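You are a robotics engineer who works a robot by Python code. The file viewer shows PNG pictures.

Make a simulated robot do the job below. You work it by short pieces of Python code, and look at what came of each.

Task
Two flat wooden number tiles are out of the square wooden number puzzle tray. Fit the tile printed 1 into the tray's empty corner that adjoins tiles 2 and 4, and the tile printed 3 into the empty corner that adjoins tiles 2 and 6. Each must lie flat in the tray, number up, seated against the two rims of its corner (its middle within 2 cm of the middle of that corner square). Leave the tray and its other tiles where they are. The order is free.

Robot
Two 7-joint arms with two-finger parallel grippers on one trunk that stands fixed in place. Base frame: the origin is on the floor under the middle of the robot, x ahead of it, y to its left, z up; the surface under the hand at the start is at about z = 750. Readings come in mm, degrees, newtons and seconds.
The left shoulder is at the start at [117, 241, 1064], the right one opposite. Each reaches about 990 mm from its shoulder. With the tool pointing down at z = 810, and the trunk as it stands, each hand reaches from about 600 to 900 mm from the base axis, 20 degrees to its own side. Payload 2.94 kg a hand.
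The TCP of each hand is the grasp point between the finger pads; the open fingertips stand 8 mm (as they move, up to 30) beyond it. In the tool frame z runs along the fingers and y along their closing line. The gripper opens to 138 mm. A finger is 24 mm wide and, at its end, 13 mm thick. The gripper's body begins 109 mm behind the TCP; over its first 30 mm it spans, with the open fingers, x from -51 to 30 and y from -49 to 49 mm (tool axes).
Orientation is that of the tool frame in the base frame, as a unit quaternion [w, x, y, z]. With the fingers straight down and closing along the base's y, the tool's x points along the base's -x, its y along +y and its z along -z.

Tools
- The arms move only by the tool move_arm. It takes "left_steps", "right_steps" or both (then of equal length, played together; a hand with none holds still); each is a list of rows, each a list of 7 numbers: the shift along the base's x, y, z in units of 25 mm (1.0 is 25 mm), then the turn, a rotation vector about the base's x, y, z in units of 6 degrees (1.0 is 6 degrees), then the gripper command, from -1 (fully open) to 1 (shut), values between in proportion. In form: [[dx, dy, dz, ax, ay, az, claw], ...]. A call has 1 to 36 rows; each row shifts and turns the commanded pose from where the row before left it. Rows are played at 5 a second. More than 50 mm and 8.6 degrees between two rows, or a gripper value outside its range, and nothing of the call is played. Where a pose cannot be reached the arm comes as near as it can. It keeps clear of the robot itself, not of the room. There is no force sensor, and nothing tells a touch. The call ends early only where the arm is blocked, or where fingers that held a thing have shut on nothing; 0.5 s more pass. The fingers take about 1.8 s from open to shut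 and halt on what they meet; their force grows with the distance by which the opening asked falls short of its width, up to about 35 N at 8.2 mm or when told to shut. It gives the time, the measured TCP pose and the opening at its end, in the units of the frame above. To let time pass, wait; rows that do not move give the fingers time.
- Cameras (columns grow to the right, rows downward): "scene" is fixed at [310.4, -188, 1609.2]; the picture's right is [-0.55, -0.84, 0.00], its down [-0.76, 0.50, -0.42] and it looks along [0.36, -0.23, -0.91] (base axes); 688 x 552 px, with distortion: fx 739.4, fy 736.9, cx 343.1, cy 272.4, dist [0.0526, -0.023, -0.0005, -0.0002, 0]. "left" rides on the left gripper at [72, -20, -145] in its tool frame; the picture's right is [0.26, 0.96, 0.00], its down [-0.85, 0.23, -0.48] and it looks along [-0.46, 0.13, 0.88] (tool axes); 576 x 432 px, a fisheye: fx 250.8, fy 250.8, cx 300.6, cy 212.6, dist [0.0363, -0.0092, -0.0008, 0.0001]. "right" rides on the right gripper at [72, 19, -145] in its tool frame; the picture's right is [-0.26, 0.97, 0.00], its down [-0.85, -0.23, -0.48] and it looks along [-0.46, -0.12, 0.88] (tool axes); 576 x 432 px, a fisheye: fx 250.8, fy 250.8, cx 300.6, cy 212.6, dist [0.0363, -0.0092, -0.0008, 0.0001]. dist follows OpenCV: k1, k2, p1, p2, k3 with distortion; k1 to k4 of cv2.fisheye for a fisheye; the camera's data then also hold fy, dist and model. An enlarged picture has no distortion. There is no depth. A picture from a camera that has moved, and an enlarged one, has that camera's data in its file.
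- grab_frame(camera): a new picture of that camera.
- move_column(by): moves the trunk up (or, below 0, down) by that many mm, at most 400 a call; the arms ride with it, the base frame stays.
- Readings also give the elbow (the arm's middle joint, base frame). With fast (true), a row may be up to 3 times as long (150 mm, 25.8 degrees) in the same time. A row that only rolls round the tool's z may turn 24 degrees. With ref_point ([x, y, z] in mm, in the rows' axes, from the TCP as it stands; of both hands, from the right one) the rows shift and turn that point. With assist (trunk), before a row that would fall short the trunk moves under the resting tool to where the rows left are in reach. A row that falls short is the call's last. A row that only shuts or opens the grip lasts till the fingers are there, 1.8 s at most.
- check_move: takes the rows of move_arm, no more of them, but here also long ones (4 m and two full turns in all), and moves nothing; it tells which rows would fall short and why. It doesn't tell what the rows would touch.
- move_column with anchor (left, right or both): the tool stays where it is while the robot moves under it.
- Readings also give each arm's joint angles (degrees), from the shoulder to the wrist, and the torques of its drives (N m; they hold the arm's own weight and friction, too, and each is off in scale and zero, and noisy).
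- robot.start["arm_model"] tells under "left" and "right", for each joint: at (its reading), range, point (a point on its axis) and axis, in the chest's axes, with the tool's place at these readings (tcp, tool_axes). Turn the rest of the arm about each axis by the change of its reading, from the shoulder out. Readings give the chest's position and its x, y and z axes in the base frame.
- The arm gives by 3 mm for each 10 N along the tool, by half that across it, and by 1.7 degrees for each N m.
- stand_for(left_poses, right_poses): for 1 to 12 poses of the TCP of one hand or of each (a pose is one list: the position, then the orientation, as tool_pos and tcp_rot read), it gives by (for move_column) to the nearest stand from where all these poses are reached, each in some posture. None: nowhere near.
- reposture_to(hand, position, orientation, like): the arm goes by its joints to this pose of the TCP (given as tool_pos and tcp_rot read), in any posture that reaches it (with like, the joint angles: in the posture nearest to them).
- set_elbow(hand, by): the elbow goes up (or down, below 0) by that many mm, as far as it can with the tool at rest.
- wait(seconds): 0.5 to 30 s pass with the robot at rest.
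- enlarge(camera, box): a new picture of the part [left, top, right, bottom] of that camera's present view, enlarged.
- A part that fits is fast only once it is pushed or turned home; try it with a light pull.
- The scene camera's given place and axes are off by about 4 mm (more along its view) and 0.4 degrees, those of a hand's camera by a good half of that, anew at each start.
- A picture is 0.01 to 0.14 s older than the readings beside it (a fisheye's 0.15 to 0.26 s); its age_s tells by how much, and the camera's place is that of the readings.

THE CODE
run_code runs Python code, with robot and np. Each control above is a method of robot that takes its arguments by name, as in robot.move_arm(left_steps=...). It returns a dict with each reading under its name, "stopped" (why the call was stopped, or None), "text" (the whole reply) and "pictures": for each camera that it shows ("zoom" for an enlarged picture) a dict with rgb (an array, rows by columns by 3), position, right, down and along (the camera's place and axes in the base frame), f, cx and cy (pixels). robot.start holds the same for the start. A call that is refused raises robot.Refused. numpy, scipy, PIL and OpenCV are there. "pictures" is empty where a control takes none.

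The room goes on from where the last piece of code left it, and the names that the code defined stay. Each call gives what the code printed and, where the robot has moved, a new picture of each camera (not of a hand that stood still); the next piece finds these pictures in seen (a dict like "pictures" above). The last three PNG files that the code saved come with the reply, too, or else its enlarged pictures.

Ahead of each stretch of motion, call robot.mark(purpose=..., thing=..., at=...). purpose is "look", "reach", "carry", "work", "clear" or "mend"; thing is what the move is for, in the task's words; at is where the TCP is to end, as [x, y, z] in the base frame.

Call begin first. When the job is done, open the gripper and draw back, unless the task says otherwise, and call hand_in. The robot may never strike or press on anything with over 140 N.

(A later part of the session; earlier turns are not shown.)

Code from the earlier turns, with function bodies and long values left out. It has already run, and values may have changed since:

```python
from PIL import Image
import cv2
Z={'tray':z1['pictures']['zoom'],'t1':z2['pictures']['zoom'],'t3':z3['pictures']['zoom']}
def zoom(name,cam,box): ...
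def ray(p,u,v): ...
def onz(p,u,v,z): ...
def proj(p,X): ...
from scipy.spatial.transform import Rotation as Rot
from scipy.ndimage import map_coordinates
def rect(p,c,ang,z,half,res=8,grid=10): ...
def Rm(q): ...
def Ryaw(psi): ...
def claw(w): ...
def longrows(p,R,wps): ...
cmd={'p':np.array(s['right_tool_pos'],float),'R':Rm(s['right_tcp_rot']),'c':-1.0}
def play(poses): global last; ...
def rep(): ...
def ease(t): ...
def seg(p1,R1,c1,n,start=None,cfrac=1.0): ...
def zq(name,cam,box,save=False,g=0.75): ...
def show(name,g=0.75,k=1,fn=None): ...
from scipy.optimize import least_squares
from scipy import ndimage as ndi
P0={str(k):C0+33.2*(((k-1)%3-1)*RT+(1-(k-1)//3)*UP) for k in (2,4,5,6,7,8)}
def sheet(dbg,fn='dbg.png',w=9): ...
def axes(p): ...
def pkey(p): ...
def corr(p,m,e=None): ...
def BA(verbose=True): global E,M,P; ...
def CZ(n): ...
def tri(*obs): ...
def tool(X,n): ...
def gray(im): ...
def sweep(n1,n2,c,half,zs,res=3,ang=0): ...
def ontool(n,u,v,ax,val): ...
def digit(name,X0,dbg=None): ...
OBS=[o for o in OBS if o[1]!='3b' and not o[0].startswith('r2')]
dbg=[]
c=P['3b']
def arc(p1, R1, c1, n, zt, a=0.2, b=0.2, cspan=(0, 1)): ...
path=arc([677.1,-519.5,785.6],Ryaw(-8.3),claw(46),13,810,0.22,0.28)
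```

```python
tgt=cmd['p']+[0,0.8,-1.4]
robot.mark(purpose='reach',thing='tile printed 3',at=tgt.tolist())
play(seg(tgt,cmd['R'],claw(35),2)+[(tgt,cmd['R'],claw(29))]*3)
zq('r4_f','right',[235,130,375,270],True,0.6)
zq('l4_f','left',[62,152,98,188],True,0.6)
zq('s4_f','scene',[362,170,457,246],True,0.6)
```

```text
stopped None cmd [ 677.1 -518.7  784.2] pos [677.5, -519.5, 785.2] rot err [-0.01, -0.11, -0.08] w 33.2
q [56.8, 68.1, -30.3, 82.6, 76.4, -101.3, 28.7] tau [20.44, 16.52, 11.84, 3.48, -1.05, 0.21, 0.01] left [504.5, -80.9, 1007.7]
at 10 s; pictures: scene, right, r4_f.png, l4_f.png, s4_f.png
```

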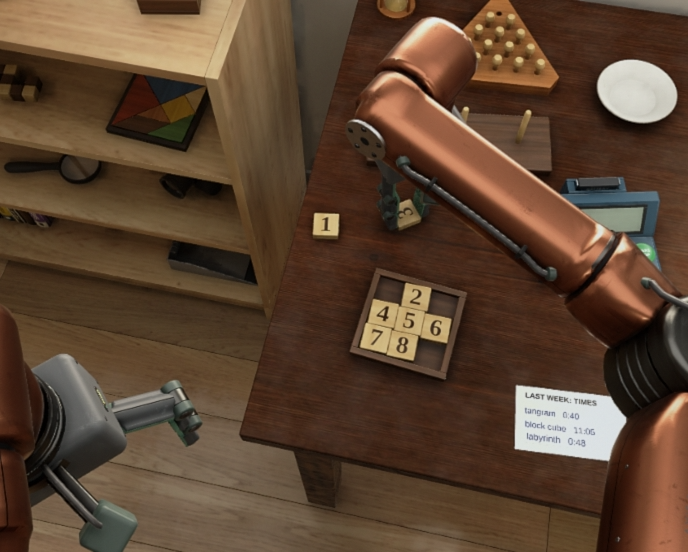

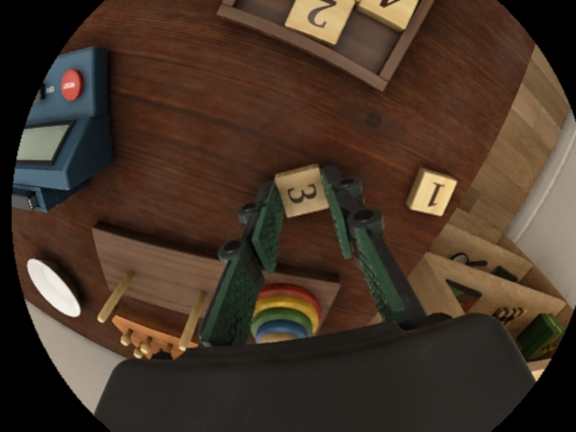

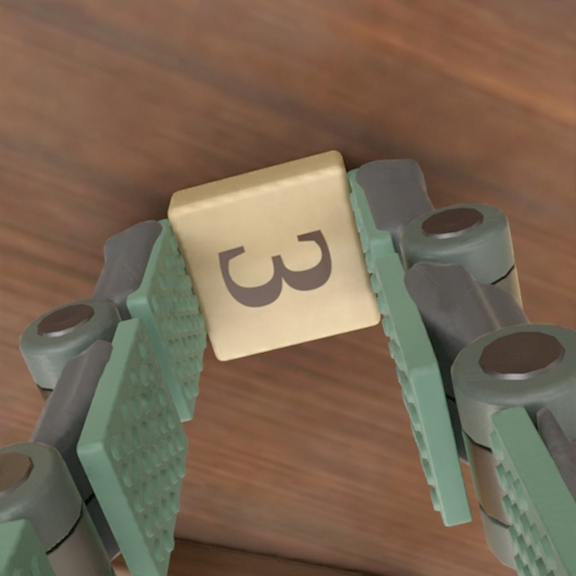

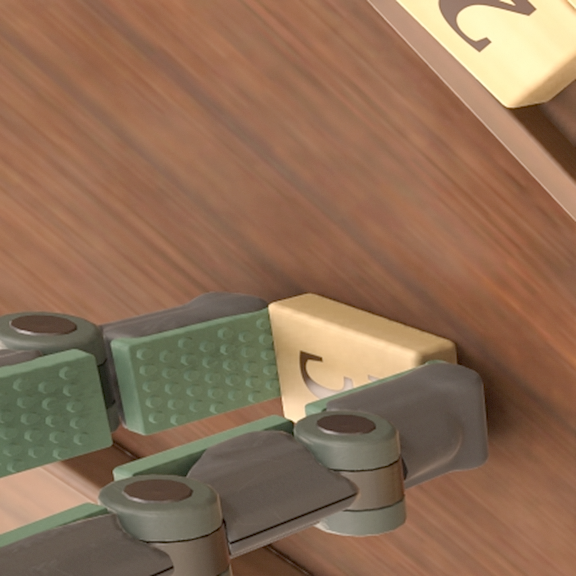

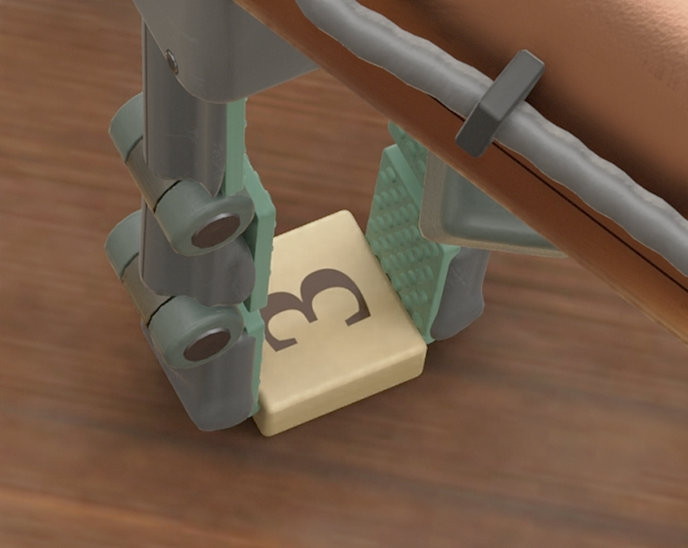

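```python
ZT=np.mean([P[k][2] for k in '2456']);ZR=ZT-4.4
cs=np.array([onz(CZ('tray2'),*uv,ZR) for uv in [(209,42),(580,145),(491,497),(104,385)]])
C=cs.mean(0);u=cs[0]+cs[1]-cs[2]-cs[3];r_=cs[1]+cs[2]-cs[0]-cs[3]
ANG=(np.degrees(np.arctan2(u[1],u[0]))+np.degrees(np.arctan2(r_[1],r_[0]))+90)/2
a=np.radians(ANG);UP=np.array([np.cos(a),np.sin(a),0]);RT=np.array([np.sin(a),-np.cos(a),0])
print(ZT,C,ANG,np.linalg.norm(u)/2,np.linalg.norm(r_)/2)
def trap(t,k=0.25):
    t=min(1,max(0,t));v=1/(1-k)
    return v*t*t/(2*k) if t<k else (1-v*(1-t)**2/(2*k) if t>1-k else v*(t-k/2))
tgt=C+33.5*(UP+RT);tgt[2]=807
n=22;Rt=Ryaw(ANG+2-90);Ra=cmd['R'];rv=(Rt*Ra.inv()).as_rotvec()
path=arc(tgt,Rt,cmd['c'],n,825,0.2,0.2)
path=[(p,Rot.from_rotvec(rv*trap((i+1-1.5)/(n-1.5),0.2))*Ra,c) for i,(p,_,c) in enumerate(path)]
robot.mark(purpose='carry',thing='tile printed 3',at=tgt.tolist())
play(path)
last=robot.wait(seconds=0.5);rep()
zq('r5_f','right',[225,105,385,265],True,0.6)
zq('l5_f','left',[68,98,112,142],True,0.6)
zq('s5_f','scene',[390,255,505,347],True,0.6)
```

```text
769.1018974812384 [ 548.34 -437.29  764.7 ] -49.70768212141412 101.10353701365229 101.89668402345146
stopped None cmd [ 544.45 -484.5   807.  ] pos [543.6, -485.1, 808.4] rot err [0.39, 0.27, 0.05] w 33.2
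q [76.2, 99.7, -70.3, 116.0, 99.3, -77.3, 172.1] tau [13.94, 10.76, 12.77, -1.1, -1.18, 0.13, 0.0] left [504.6, -81.0, 1007.4]
stopped None cmd [ 544.45 -484.5   807.  ] pos [543.9, -485.4, 808.1] rot err [0.39, 0.27, 0.16] w 33.2
q [76.1, 99.6, -70.3, 115.9, 99.2, -77.3, 172.0] tau [13.71, 10.87, 12.37, -1.75, -1.18, 0.25, 0.0] left [504.6, -80.8, 1007.7]
at 16 s; pictures: scene, right, r5_f.png, l5_f.png, s5_f.png
```

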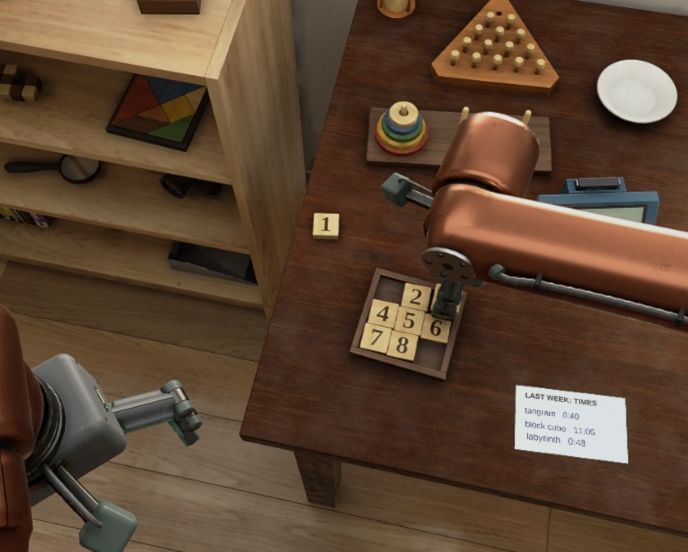

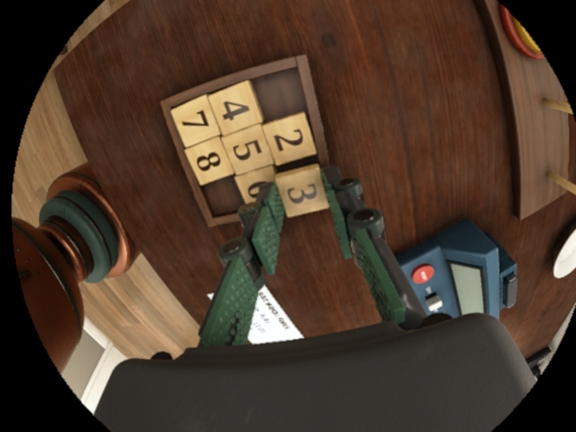

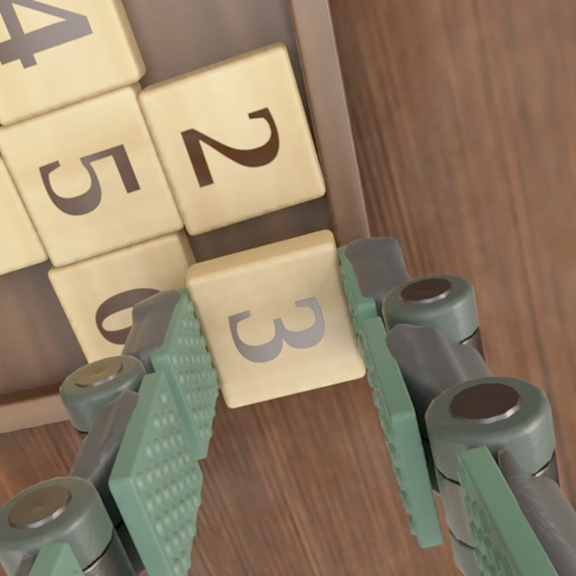

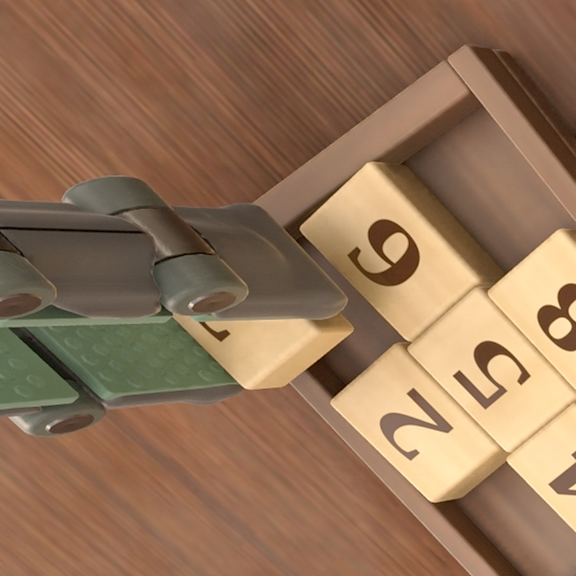

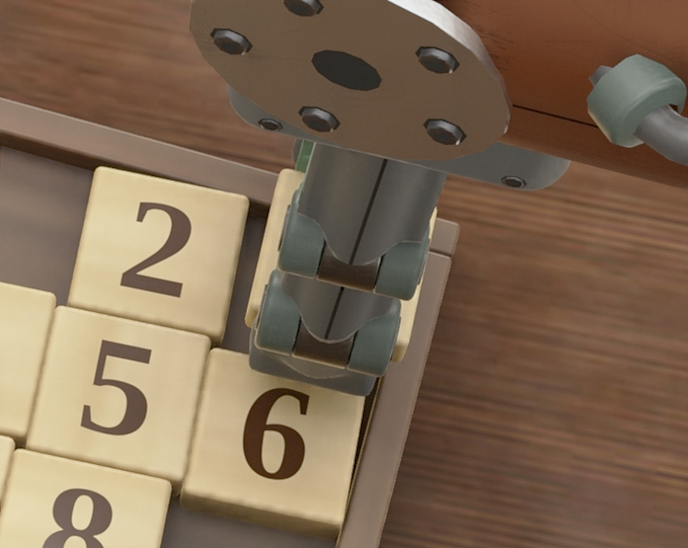

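```python
zq('r5_tray','right',[155,45,335,225]);zq('l5_tray','left',[76,78,146,166]);zq('r5_g','right',[235,130,375,270])
dbg=[]
for k in '24578': OBS.append(('r5_tray',k,digit('r5_tray',P[k],dbg),1.0))
for k in '2467': OBS.append(('l5_tray',k,digit('l5_tray',P[k],dbg),1.0))
BA()
def trayframe():
    global ZT,ZR,C,ANG,UP,RT
    ZT=np.mean([P[k][2] for k in '2456']);ZR=ZT-4.4
    cs=np.array([onz(CZ('tray2'),*uv,ZR) for uv in [(209,42),(580,145),(491,497),(104,385)]])
    C=cs.mean(0);u=cs[0]+cs[1]-cs[2]-cs[3];r_=cs[1]+cs[2]-cs[0]-cs[3]
    ANG=(np.degrees(np.arctan2(u[1],u[0]))+np.degrees(np.arctan2(r_[1],r_[0]))+90)/2
    a=np.radians(ANG);UP=np.array([np.cos(a),np.sin(a),0]);RT=np.array([np.sin(a),-np.cos(a),0]);print(ZT,C,ANG)
trayframe()
Dt=tool(P['3b'],'r4_f');print('digit in tool',Dt)
X5=Z['r5_g']['tcp']+Z['r5_g']['R'].apply(Dt)
u4=digit('r4_f',P['3b']);u5=digit('r5_g',X5);print(u4,u5)
# rounded box model
W,H,RR=32.7,11.6,1.4
sph=np.array([[np.cos(a)*np.cos(b),np.sin(a)*np.cos(b),np.sin(b)] for a in np.linspace(0,np.pi/2,7) for b in np.linspace(0,np.pi/2,7)])
BOX=np.vstack([(np.array([W/2-RR,W/2-RR,H/2-RR])+RR*sph)*[i,j,k] for i in(-1,1) for j in(-1,1) for k in(-1,1)])
def T2B(v): v=np.asarray(v,float);return np.array([C[0],C[1],ZT])+v@np.stack([RT,UP,[0,0,1]])
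def B2T(X): return (np.asarray(X)-[C[0],C[1],ZT])@np.stack([RT,UP,[0,0,1]]).T
def tilepts(x): return T2B(Rot.from_rotvec(x[3:],degrees=True).apply(BOX-[0,0,H/2])+x[:3])
def overlay(n,xs,k=2,g=0.6,crop=None):
    p=CZ(n);im=cv2.resize(((p['rgb']/255.)**g*255).astype(np.uint8),None,fx=k,fy=k,interpolation=cv2.INTER_CUBIC)
    for x in xs:
        h=cv2.convexHull(((proj(p,tilepts(x))+0.5)*k-0.5).astype(np.float32))
        cv2.polylines(im,[(h*16).astype(np.int32)],True,(255,0,0),1,cv2.LINE_AA,4)
    c=((proj(p,T2B(xs[0][:3]-[0,0,5]))+0.5)*k).astype(int);r=crop or 270
    im=np.pad(im,((r,r),(r,r),(0,0)));return im[c[1]:c[1]+2*r,c[0]:c[0]+2*r]
d=B2T(onz(CZ('r5_g'),*u5,X5[2]));x=np.array([d[0]-1.3,d[1]+0.15,d[2],0,0,2.2]);print(x)
Image.fromarray(np.hstack([overlay(n,[x]) for n in ('r5_g','l5_f','s5_f')])).save('o.png')
```

```text
Traceback (most recent call last):
  File "code20", line 5, in <module>
    for k in '2467': OBS.append(('l5_tray',k,digit('l5_tray',P[k],dbg),1.0))
                                             ~~~~~^^^^^^^^^^^^^^^^^^^^
  File "code14", line 16, in digit
    m=ndi.binary_dilation(best[1],iterations=2);lo=np.percentile(g[m],20)
                          ~~~~^^^
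TypeError: 'NoneType' object is not subscriptable
at 16 s; pictures: 070_zoom.png, 071_zoom.png, 072_zoom.png
```

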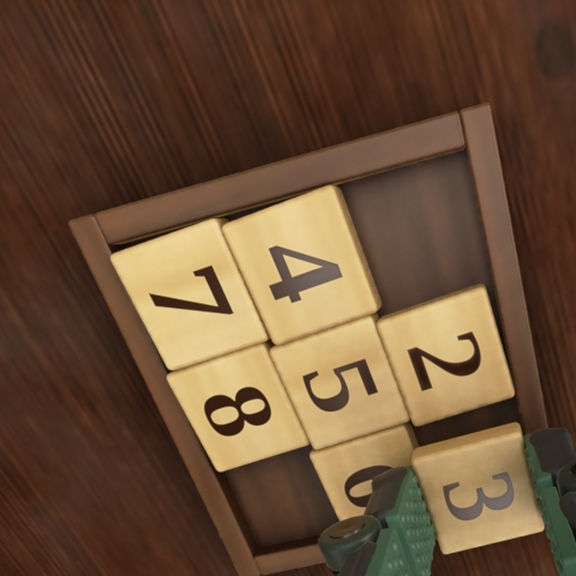

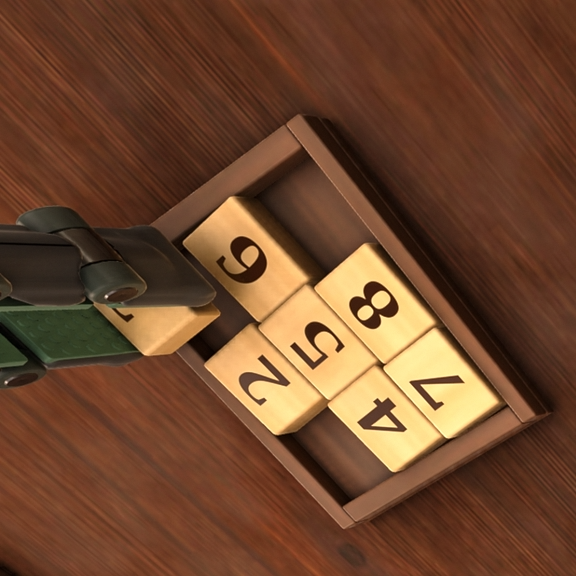

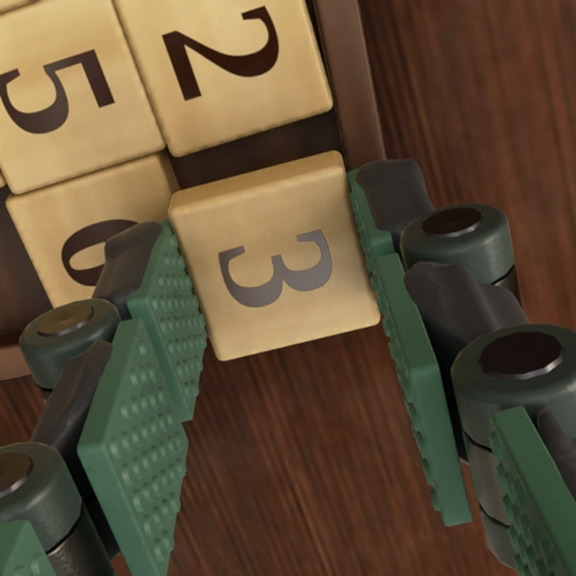

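```python
def add(v,ks):
    for k in ks:
        try: OBS.append((v,k,digit(v,P[k]),1.0))
        except Exception as e: print('miss',v,k)
OBS=[o for o in OBS if o[0]!='l5_tray'];add('l5_tray','245678')
BA()
def trayframe():
    global ZT,ZR,C,ANG,UP,RT
    ZT=np.mean([P[k][2] for k in '2456']);ZR=ZT-4.4
    cs=np.array([onz(CZ('tray2'),*uv,ZR) for uv in [(209,42),(580,145),(491,497),(104,385)]])
    C=cs.mean(0);u=cs[0]+cs[1]-cs[2]-cs[3];r_=cs[1]+cs[2]-cs[0]-cs[3]
    ANG=(np.degrees(np.arctan2(u[1],u[0]))+np.degrees(np.arctan2(r_[1],r_[0]))+90)/2
    a=np.radians(ANG);UP=np.array([np.cos(a),np.sin(a),0]);RT=np.array([np.sin(a),-np.cos(a),0]);print(ZT,C,ANG)
trayframe()
Dt=tool(P['3b'],'r4_f');print('digit in tool',Dt)
X5=Z['r5_g']['tcp']+Z['r5_g']['R'].apply(Dt)
u4=digit('r4_f',P['3b']);u5=digit('r5_g',X5);print(u4,u5)
W,H,RR=32.7,11.6,1.4
sph=np.array([[np.cos(a)*np.cos(b),np.sin(a)*np.cos(b),np.sin(b)] for a in np.linspace(0,np.pi/2,7) for b in np.linspace(0,np.pi/2,7)])
BOX=np.vstack([(np.array([W/2-RR,W/2-RR,H/2-RR])+RR*sph)*[i,j,k] for i in(-1,1) for j in(-1,1) for k in(-1,1)])
def T2B(v): v=np.asarray(v,float);return np.array([C[0],C[1],ZT])+v@np.stack([RT,UP,[0,0,1]])
def B2T(X): return (np.asarray(X)-[C[0],C[1],ZT])@np.stack([RT,UP,[0,0,1]]).T
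def tilepts(x): return T2B(Rot.from_rotvec(x[3:],degrees=True).apply(BOX-[0,0,H/2])+x[:3])
def overlay(n,xs,k=2,g=0.6,crop=None):
    p=CZ(n);im=cv2.resize(((p['rgb']/255.)**g*255).astype(np.uint8),None,fx=k,fy=k,interpolation=cv2.INTER_CUBIC)
    for x in xs:
        h=cv2.convexHull(((proj(p,tilepts(x))+0.5)*k-0.5).astype(np.float32))
        cv2.polylines(im,[(h*16).astype(np.int32)],True,(255,0,0),1,cv2.LINE_AA,4)
    c=((proj(p,T2B(xs[0][:3]-[0,0,5]))+0.5)*k).astype(int);r=crop or 270
    im=np.pad(im,((r,r),(r,r),(0,0)));return im[c[1]:c[1]+2*r,c[0]:c[0]+2*r]
d=B2T(onz(CZ('r5_g'),*u5,X5[2]));x=np.array([d[0]-1.3,d[1]+0.15,d[2],0,0,2.2]);print(x)
Image.fromarray(np.hstack([overlay(n,[x]) for n in ('r5_g','l5_f','s5_f')])).save('o.png')
def gam(im,g=0.65): return ((im/255.)**g*255).astype(np.uint8)
Image.fromarray(gam(rect(CZ('r5_tray'),C,ANG,ZR,60,10))).save('r2.png')
Image.fromarray(gam(rect(CZ('tray2'),C,ANG,ZT-0.9,60,10))).save('r3.png')
```

```text
miss l5_tray 6
res [0.03 0.02 0.04 0.   0.03 0.03 0.03 0.04 0.03 0.02 0.01 0.03 0.03 0.02 0.03 0.06 0.04 0.04 0.06 0.08 0.06 0.11 0.01 0.09 0.03 0.06 0.03 0.08 0.07 0.07 0.06 0.05 0.03
 0.08 0.05 0.01 0.11 0.01 0.06 0.01 0.02 0.01 0.01 0.02 0.08 0.03 0.05 0.06 0.06 0.07 0.09 0.09 0.09 0.08 0.02 0.01 0.07 0.05 0.02 0.01 0.03 0.02 0.02 0.02]
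{'scene': array([-0.12, -2.61,  0.39,  0.2 , -0.21, -0.22]), 'left': array([-1.16,  0.04, -0.89, -0.13, -0.21,  0.11]), 'right': array([-0.56,  0.22,  1.79, -0.07, -0.08,  0.2 ])}
[array([ 0.05,  0.02, -0.01, -0.01, -0.01, -0.  ]), array([-0.05,  0.04,  0.01, -0.  ,  0.  , -0.  ]), array([-0.02, -0.06, -0.01,  0.01, -0.01,  0.01]), array([-0.17,  0.1 , -0.19, -0.05, -0.02,  0.01]), array([ 0.48, -0.12,  0.18,  0.02,  0.03,  0.02]), array([-0.18,  0.21,  0.24,  0.01, -0.02, -0.01]), array([-0.14, -0.15, -0.29,  0.01,  0.  , -0.01]), array([ 0.01, -0.03,  0.08, -0.  ,  0.  ,  0.  ])]
1 [ 719.93 -424.14  763.99] [0.32 0.29 1.72]
2 [ 569.22 -461.31  769.14] [0.19 0.19 1.67]
3 [ 606.84 -566.83  764.42] [0.23 0.2  1.72]
3b [ 678.34 -519.83  764.5 ] [0.3  0.27 1.81]
4 [ 572.72 -415.38  769.04] [0.22 0.23 1.66]
5 [ 548.67 -436.71  769.02] [0.21 0.22 1.66]
6 [ 523.46 -457.18  769.2 ] [0.21 0.21 1.65]
7 [ 554.47 -391.97  768.94] [0.24 0.25 1.66]
8 [ 527.34 -411.07  769.03] [0.24 0.24 1.65]
769.1009565895143 [ 548.66 -436.76  764.7 ] -49.756767866665314
digit in tool [-0.84 -0.2  20.7 ]
Traceback (most recent call last):
  File "code21", line 18, in <module>
    u4=digit('r4_f',P['3b']);u5=digit('r5_g',X5);print(u4,u5)
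  File "code14", line 16, in digit
    m=ndi.binary_dilation(best[1],iterations=2);lo=np.percentile(g[m],20)
                          ~~~~^^^
TypeError: 'NoneType' object is not subscriptable
at 16 s; pictures: none, as the robot has not moved
```

```python
def digit(name,X0,dbg=None):
    p=CZ(name);X=np.array(X0,float);res=10;half=18
    for it in range(3):
        im=rect(p,X,0,X[2],half,res);g=ndi.gaussian_filter(gray(im),1)
        n=g.shape[0];hi=np.percentile(g[n//2-100:n//2+100,n//2-100:n//2+100],70);best=None
        for fr in (0.85,0.78,0.7,0.6,0.9):
            lab,k=ndi.label(ndi.binary_dilation(g<hi*fr,iterations=4))
            for j in range(1,k+1):
                m=lab==j
                if m.sum()<5000 or m[0].any() or m[-1].any() or m[:,0].any() or m[:,-1].any(): continue
                cy,cx=ndi.center_of_mass(m);sc=np.hypot(cy-n/2,cx-n/2)
                if best is None or sc<best[0]: best=(sc,m)
            if best: break
        m=best[1];lo=np.percentile(g[m],25)
        m=m&(g<(hi+lo)/2)
        cy,cx=ndi.center_of_mass(m)
        X=X+np.array([-(cy/res-half),-(cx/res-half),0])
    if dbg is not None:
        im=im.copy();im[m]=[255,0,0];dbg.append(cv2.resize(im,(110,110)))
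    return proj(p,X)
u4=digit('r4_f',P['3b']);u5=digit('r5_g',X5);print(u4,u5)
W,H,RR=32.7,11.6,1.4
sph=np.array([[np.cos(a)*np.cos(b),np.sin(a)*np.cos(b),np.sin(b)] for a in np.linspace(0,np.pi/2,7) for b in np.linspace(0,np.pi/2,7)])
BOX=np.vstack([(np.array([W/2-RR,W/2-RR,H/2-RR])+RR*sph)*[i,j,k] for i in(-1,1) for j in(-1,1) for k in(-1,1)])
def T2B(v): v=np.asarray(v,float);return np.array([C[0],C[1],ZT])+v@np.stack([RT,UP,[0,0,1]])
def B2T(X): return (np.asarray(X)-[C[0],C[1],ZT])@np.stack([RT,UP,[0,0,1]]).T
def tilepts(x): return T2B(Rot.from_rotvec(x[3:],degrees=True).apply(BOX-[0,0,H/2])+x[:3])
def overlay(n,xs,k=2,g=0.6,crop=None):
    p=CZ(n);im=cv2.resize(((p['rgb']/255.)**g*255).astype(np.uint8),None,fx=k,fy=k,interpolation=cv2.INTER_CUBIC)
    for x in xs:
        h=cv2.convexHull(((proj(p,tilepts(x))+0.5)*k-0.5).astype(np.float32))
        cv2.polylines(im,[(h*16).astype(np.int32)],True,(255,0,0),1,cv2.LINE_AA,4)
    c=((proj(p,T2B(xs[0][:3]-[0,0,5]))+0.5)*k).astype(int);r=crop or 270
    im=np.pad(im,((r,r),(r,r),(0,0)));return im[c[1]:c[1]+2*r,c[0]:c[0]+2*r]
d=B2T(onz(CZ('r5_g'),*u5,X5[2]));x=np.array([d[0]-1.3,d[1]+0.15,d[2],0,0,2.2]);print(x)
Image.fromarray(np.hstack([overlay(n,[x]) for n in ('r5_g','l5_f','s5_f')])).save('o.png')
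def gam(im,g=0.65): return ((im/255.)**g*255).astype(np.uint8)
Image.fromarray(gam(rect(CZ('tray2'),C,ANG,ZR,60,10))[:620]).save('r2.png')
Image.fromarray(gam(rect(CZ('tray2'),C,ANG,ZT-0.9,60,10))[:820]).save('r3.png')
```

```text
[277.25 274.92] [279.09 273.78]
[36.1  34.61 18.3   0.    0.    2.2 ]
at 16 s; pictures: o.png, r2.png, r3.png
```

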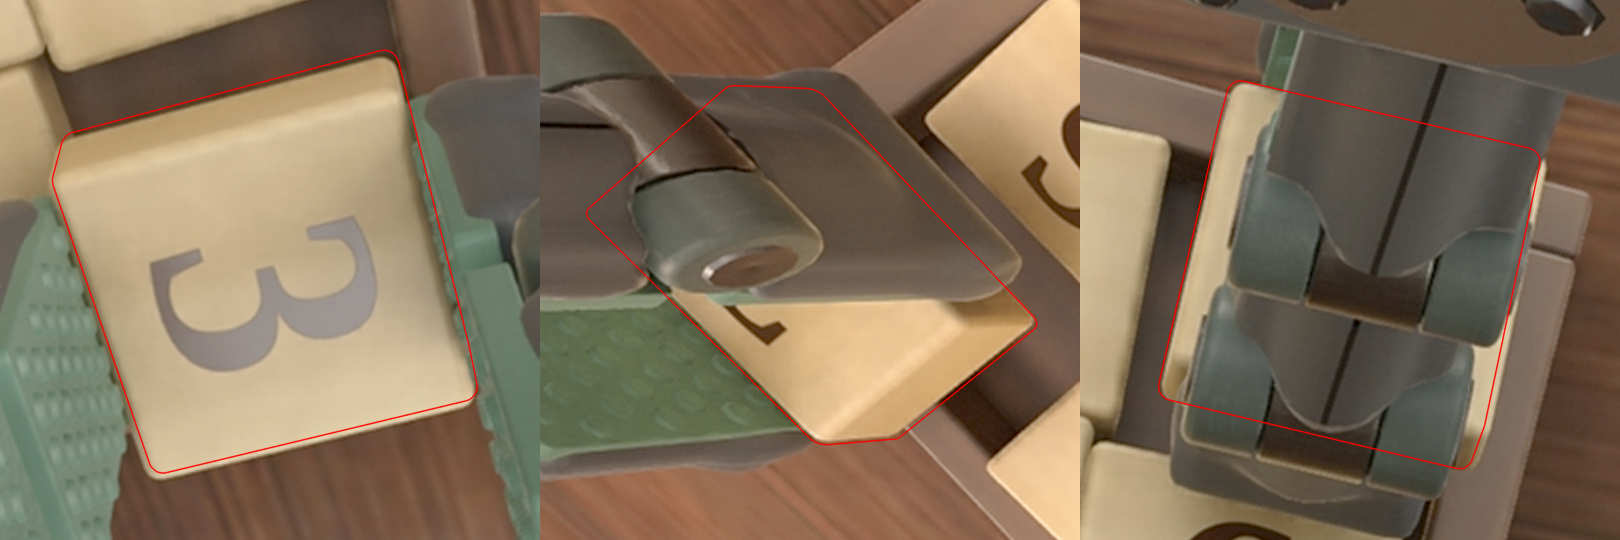

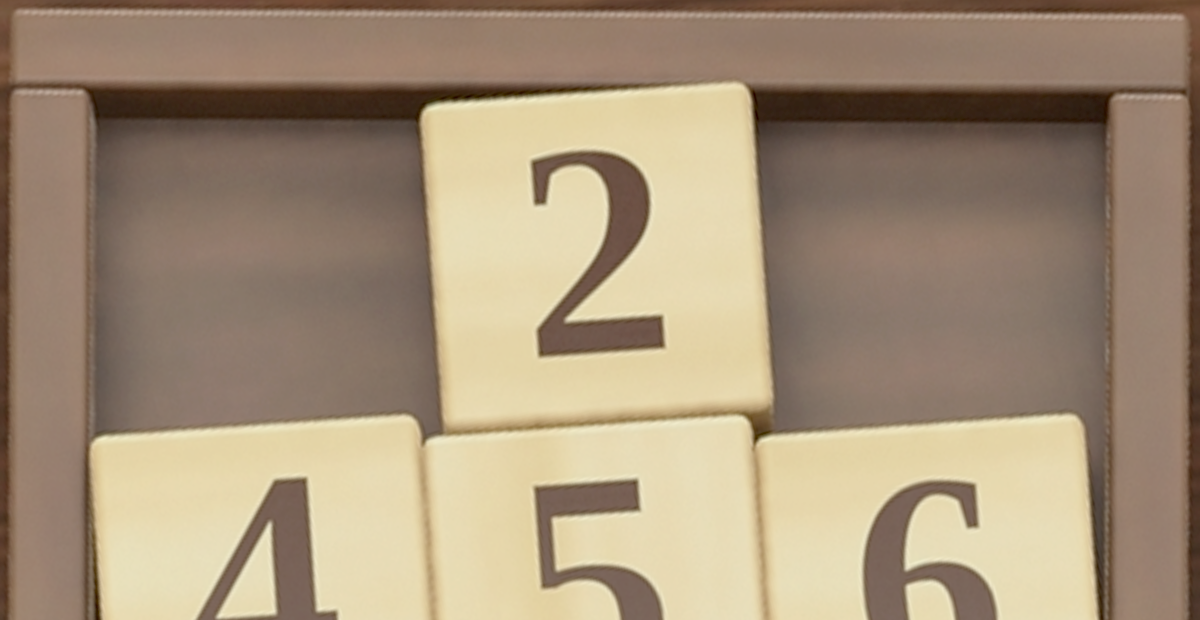

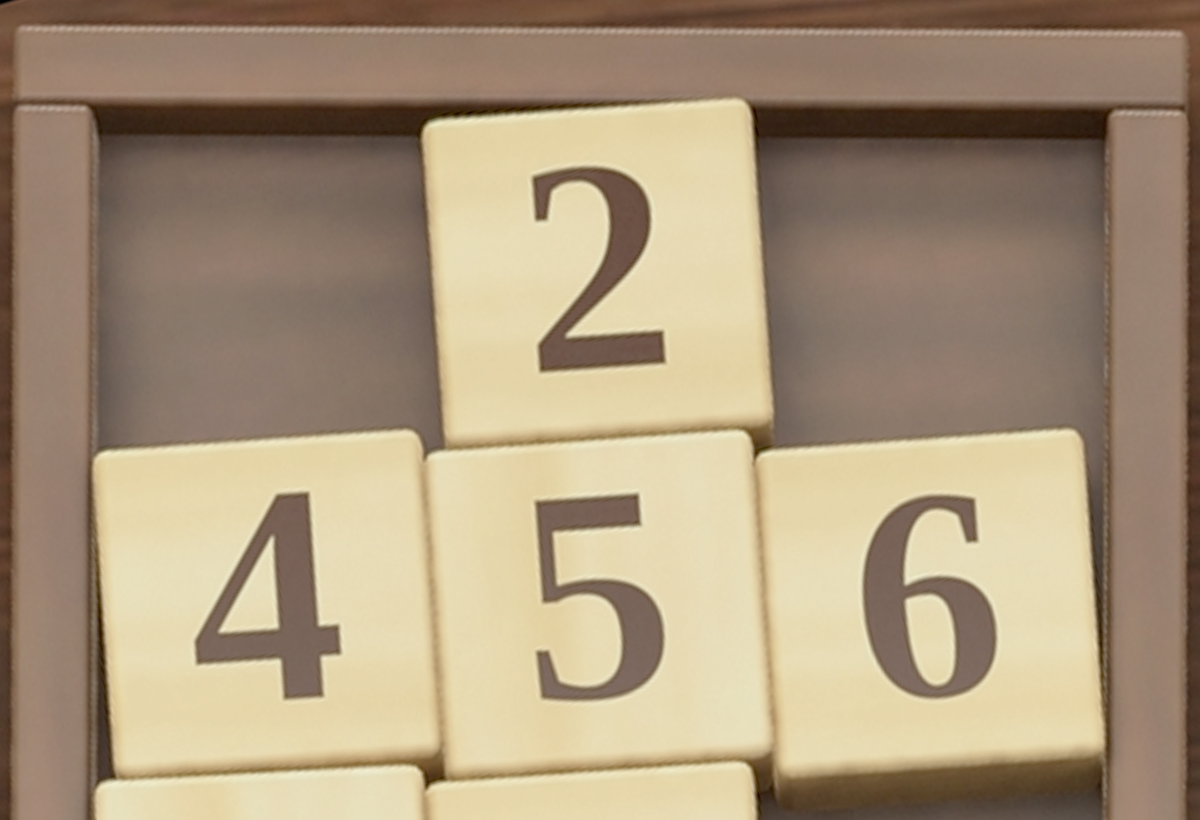

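```python
x=np.array([36.55,34.4,18.3,0,0,2.0])
def camT(n):
    p=CZ(n);return p['position'],Rot.from_matrix(axes(p))
RTm=lambda:Rot.from_matrix(np.stack([RT,UP,[0,0,1]],1))
def tocam(x,n):
    o,A=camT(n);return A.inv().apply(T2B(x[:3])-o),A.inv()*RTm()*Rot.from_rotvec(x[3:],degrees=True)
def fromcam(h,n):
    o,A=camT(n);return np.r_[B2T(o+A.apply(h[0])),(RTm().inv()*A*h[1]).as_rotvec(degrees=True)]
held=tocam(x,'r5_tray')
def tv(v): return T2B(v)-T2B([0,0,0])
p0=cmd['p'].copy()
way=[[36.2,34.4,16.8],[35.4,34.4,14],[34.7,34.3,11.5],[34.2,34.0,10],[33.7,33.5,9.4],[33.4,33.2,9.2]]
path=[(p0+tv(np.array(w)-x[:3]),cmd['R'],cmd['c']) for w in way]
robot.mark(purpose='carry',thing='tile printed 3',at=path[-1][0].tolist())
play(path)
last=robot.wait(seconds=0.5);rep()
zq('r6_tray','right',[150,40,340,230]);zq('r6_g','right',[235,130,375,270],True,0.6);zq('l6_f','left',[68,98,112,142]);zq('s6_f','scene',[390,255,505,347],True,0.6)
add('r6_tray','4578');BA(False);trayframe()
x6=fromcam(held,'r6_tray');print(x6)
Image.fromarray(np.hstack([overlay(n,[x6]) for n in ('r6_g','l6_f','s6_f')])).save('o.png')
```

```text
stopped None cmd [ 546.08 -481.55  797.9 ] pos [545.8, -483.0, 800.5] rot err [0.0, -0.0, 0.01] w 33.2
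q [91.5, 99.5, -89.0, 116.3, 99.0, -73.1, 172.4] tau [13.89, 7.14, 12.31, -1.0, -1.14, 0.15, 0.05] left [504.5, -80.8, 1007.6]
stopped None cmd [ 546.08 -481.55  797.9 ] pos [545.5, -482.8, 800.6] rot err [0.0, -0.0, 0.05] w 33.2
q [91.5, 99.6, -89.0, 116.4, 99.0, -73.1, 172.5] tau [13.92, 7.09, 12.13, -1.24, -1.16, 0.18, -0.03] left [504.5, -80.8, 1007.7]
769.1793650970258 [ 548.61 -436.64  764.78] -49.75807684705525
[33.35 34.01  8.91  0.42  0.11  2.  ]
at 18 s; pictures: scene, right, r6_g.png, s6_f.png, o.png
```

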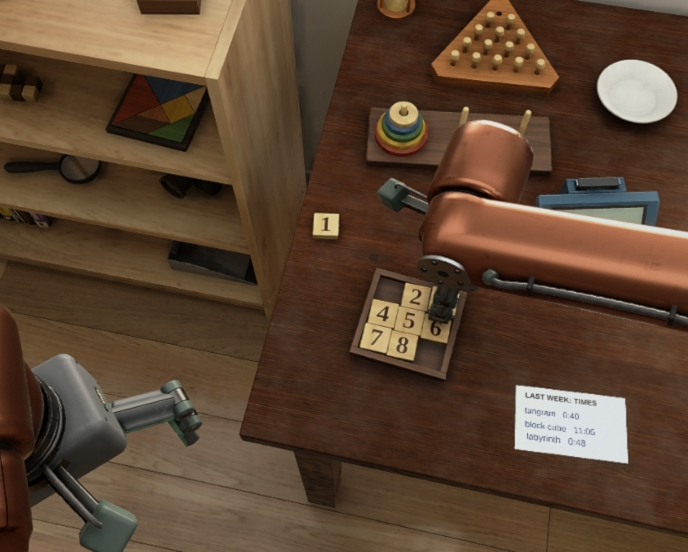

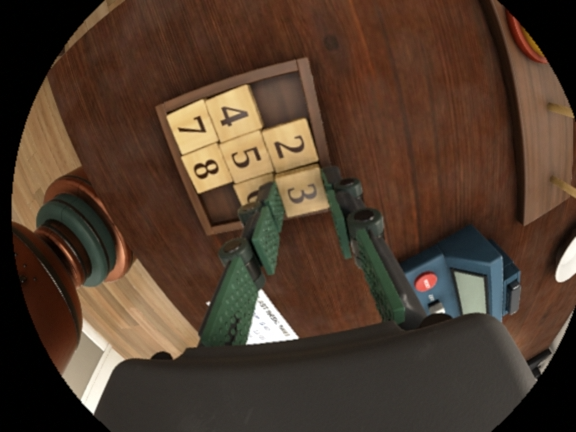

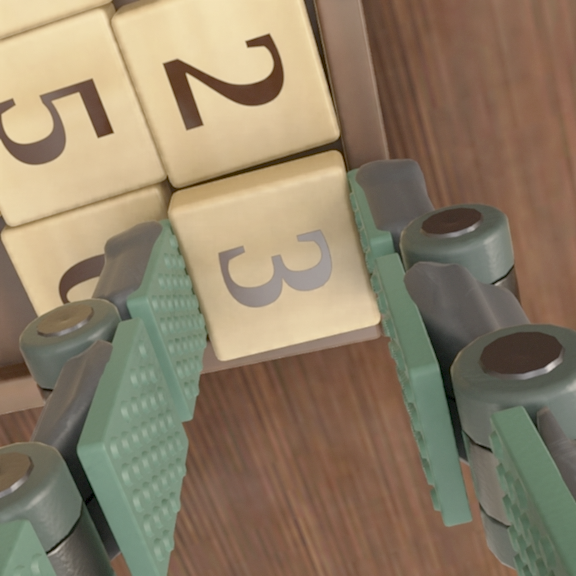

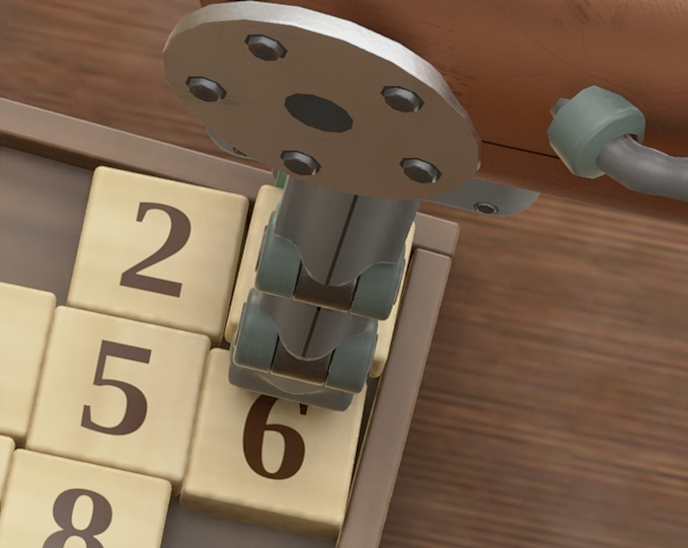

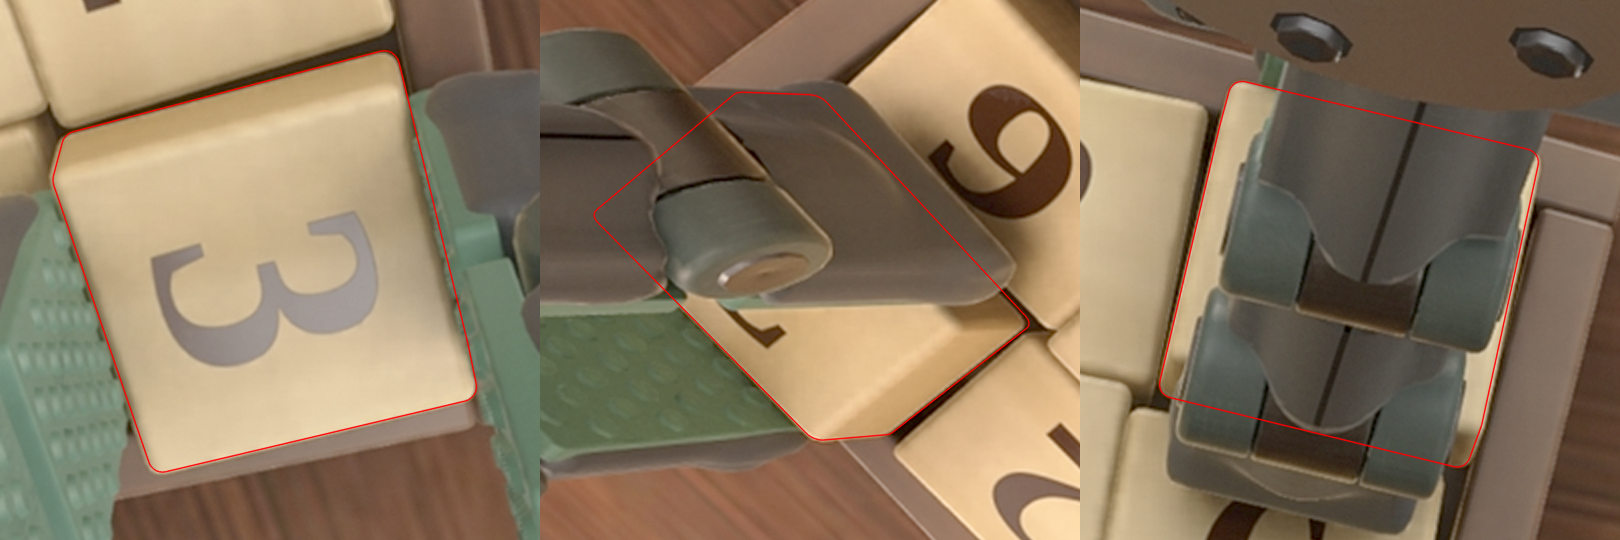

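```python
print(last['right_elbow'],E[pkey(Z['r6_tray'])],tool(Z['r6_tray']['position'],'r6_tray'),tool(Z['r5_tray']['position'],'r5_tray'),tool(Z['r4_f']['position'],'r4_f'),tool(Z['r3_f']['position'],'r3_f'))
OBS=[o for o in OBS if o[0]!='r6_tray'];BA(False);trayframe()
def pnp(n,ks,sp=1.5,sr=0.15):
    ob=[]
    for k in ks:
        try: ob.append((k,digit(n,P[k])))
        except Exception: print('miss',k)
    p=Z[n]
    def f(e):
        q=corr(p,M[p['cam']],e);r=[]
        for k,uv in ob:
            o,d=ray(q,*uv);r.append(np.cross(d,P[k]-o)/0.05)
        return np.concatenate(r+[e/([sp]*3+[sr]*3)])
    so=least_squares(f,np.zeros(6),loss='soft_l1');E[pkey(p)]=so.x;print(n,so.x,np.linalg.norm(so.fun[:-6].reshape(-1,3),axis=1)*0.05)
pnp('r6_tray','24578');zq('l6_tray','left',[76,78,146,166]);pnp('l6_tray','24578',0.3,0.05)
x6=fromcam(held,'r6_tray');print(x6)
Image.fromarray(np.hstack([overlay(n,[x6]) for n in ('r6_g','l6_f','s6_f')])).save('o.png')
```

```text
[217.8, -592.4, 1153.1] [ 0.19 -0.03 -0.08  0.    0.01  0.01] [  71.68   19.33 -143.7 ] [  71.85   19.4  -145.59] [  72.29   17.94 -146.74] [  70.97   20.54 -144.98]
769.1009565895143 [ 548.66 -436.76  764.7 ] -49.756767866665314
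r6_tray [ 0.34  0.05 -0.58 -0.02  0.07  0.08] [0.02 0.03 0.05 0.02 0.03]
l6_tray [ 0.01  0.05  0.07 -0.02 -0.02  0.02] [0.07 0.03 0.05 0.01 0.02]
[33.34 34.11  9.37  0.5   0.07  1.97]
at 18 s; pictures: o.png
```

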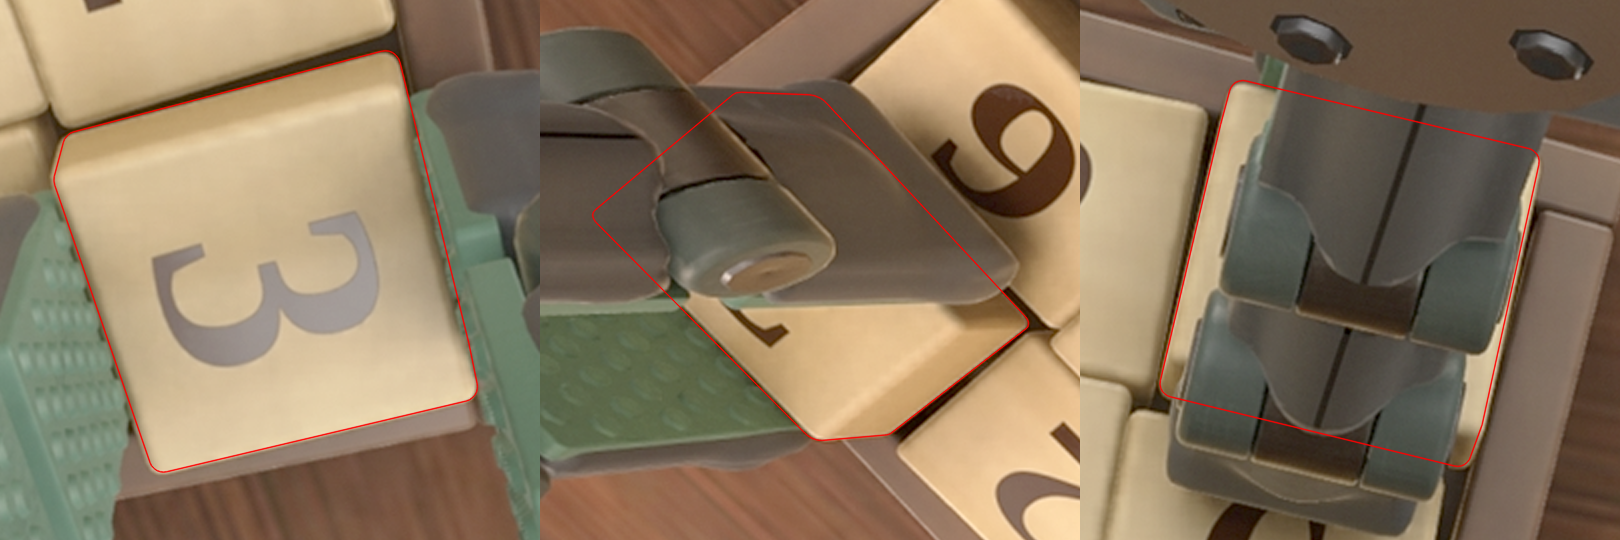

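```python
def edgefit(x,names,prior=(2,2,2,0.5,0.5,2),its=4,rng=1.0):
    x=np.array(x,float);x0=x.copy()
    for it in range(its):
        obs=[]
        for n in names:
            p=CZ(n);im=p['rgb'].astype(np.float32);g=ndi.gaussian_filter(im[...,0]-0.5*im[...,2],0.7)
            X=tilepts(x);uv=proj(p,X);hi=cv2.convexHull(uv.astype(np.float32),returnPoints=False).ravel();c=uv.mean(0)
            sc=p['f']/((X.mean(0)-p['position'])@p['along'])
            for i,j in zip(hi,np.roll(hi,-1)):
                L=np.linalg.norm(uv[j]-uv[i])
                if L<12: continue
                t=(uv[j]-uv[i])/L;nn=np.array([t[1],-t[0]]);nn*=np.sign(nn@(uv[i]-c))
                ds=np.arange(-rng*sc,rng*sc,0.25)
                for a in np.linspace(0,1,int(L/sc)):
                    q=uv[i]*(1-a)+uv[j]*a;pts=q+ds[:,None]*nn
                    v=map_coordinates(g,[pts[:,1],pts[:,0]],order=3,prefilter=False);dv=-np.gradient(v);k=np.argmax(dv)
                    if 3<k<len(ds)-4 and v[max(0,k-10)]>70 and v[min(len(v)-1,k+10)]<0.62*v[max(0,k-10)]: obs.append((n,i,j,a,nn,pts[k],sc))
        def f(y):
            X=tilepts(y);U={n:proj(CZ(n),X) for n in names}
            return np.r_[[((U[n][i]*(1-a)+U[n][j]*a-q)@nn)/sc/0.15 for n,i,j,a,nn,q,sc in obs],(y-x0)/prior*2]
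        so=least_squares(f,x,loss='cauchy');x=so.x
    print({n:sum(o[0]==n for o in obs) for n in names},'med',np.median(np.abs(so.fun))*0.15,x);return x
xf=edgefit(x6-[0,0,0.7,0,0,0],['r6_g','l6_f','s6_f'])
X,r=tri(('r6_g',65,320),('l6_f',251,291));print(B2T(X),r)
Image.fromarray(np.hstack([overlay(n,[xf]) for n in ('r6_g','l6_f','s6_f')])).save('o.png');show('l6_f')
```

```text
{'r6_g': 99, 'l6_f': 57, 's6_f': 62} med 0.09363926143766761 [33.52 33.94  9.18 -0.03  0.36  2.  ]
[22.83  2.63 39.89] [2.11 2.11]
at 18 s; pictures: o.png, l6_f.png
```

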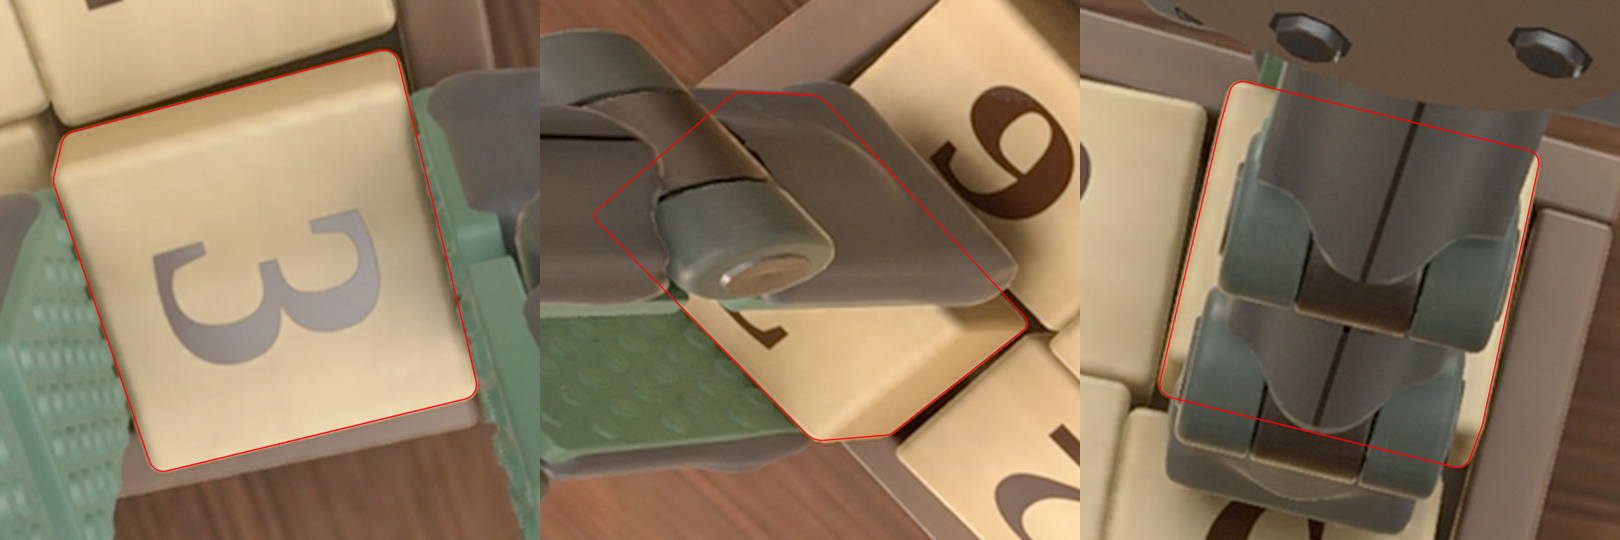

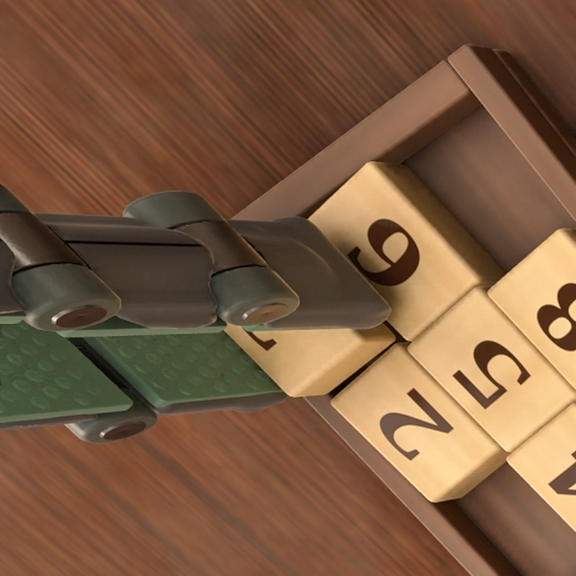

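```python
held=tocam(xf,'r6_tray')
X,r=tri(('r6_g',65,320),('l6_f',266,313));X2,r2=tri(('r6_g',452,221),('l6_f',125,430));print(B2T(X),r,B2T(X2),r2)
tip=(B2T(X)[2]+B2T(X2)[2])/2-36.7;print('tip',tip)
dz=float(np.clip(tip-0.7,2.5,4.5))
p0=cmd['p'].copy()
path=[(p0+tv(w),cmd['R'],cmd['c']) for w in ([-0.1,-0.6,-0.4],[-0.15,-0.8,-1.3],[-0.15,-0.8,-dz*0.7],[-0.15,-0.8,-dz])]
robot.mark(purpose='carry',thing='tile printed 3',at=path[-1][0].tolist())
play(path)
zq('r7_tray','right',[148,38,342,232]);zq('r7_g','right',[235,130,375,270],True,0.6);zq('l7_f','left',[68,98,112,142]);zq('s7_f','scene',[390,255,505,347],True,0.6);zq('l7_tray','left',[76,78,146,166])
pnp('r7_tray','24578');pnp('l7_tray','24578',0.3,0.05)
x7=fromcam(held,'r7_tray');print(x7)
xf=edgefit(x7,['r7_g','l7_f','s7_f'])
Image.fromarray(np.hstack([overlay(n,[xf]) for n in ('r7_g','l7_f','s7_f')])).save('o.png')
```

```text
[19.78  3.42 41.27] [0.11 0.11] [17.66 63.54 40.88] [0.07 0.07]
tip 4.371517478584948
stopped None cmd [ 545.68 -480.85  794.23] pos [545.8, -481.2, 797.5] rot err [0.0, -0.0, 0.01] w 33.2
q [100.1, 99.4, -99.3, 116.6, 99.3, -70.9, 172.3] tau [14.2, 3.48, 11.35, -1.41, -0.97, 0.14, 0.05] left [504.5, -80.8, 1007.6]
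r7_tray [-0.21 -0.87  0.57 -0.04  0.01  0.04] [0.01 0.02 0.03 0.02 0.02]
l7_tray [ 0.09  0.07  0.06 -0.02 -0.02  0.04] [0.07 0.02 0.01 0.02 0.04]
[33.82 32.92  5.46  0.07  0.39  1.97]
{'r7_g': 67, 'l7_f': 33, 's7_f': 59} med 0.09608858552588846 [34.01 32.94  5.22 -0.11  0.54  1.98]
at 20 s; pictures: scene, right, r7_g.png, s7_f.png, o.png
```

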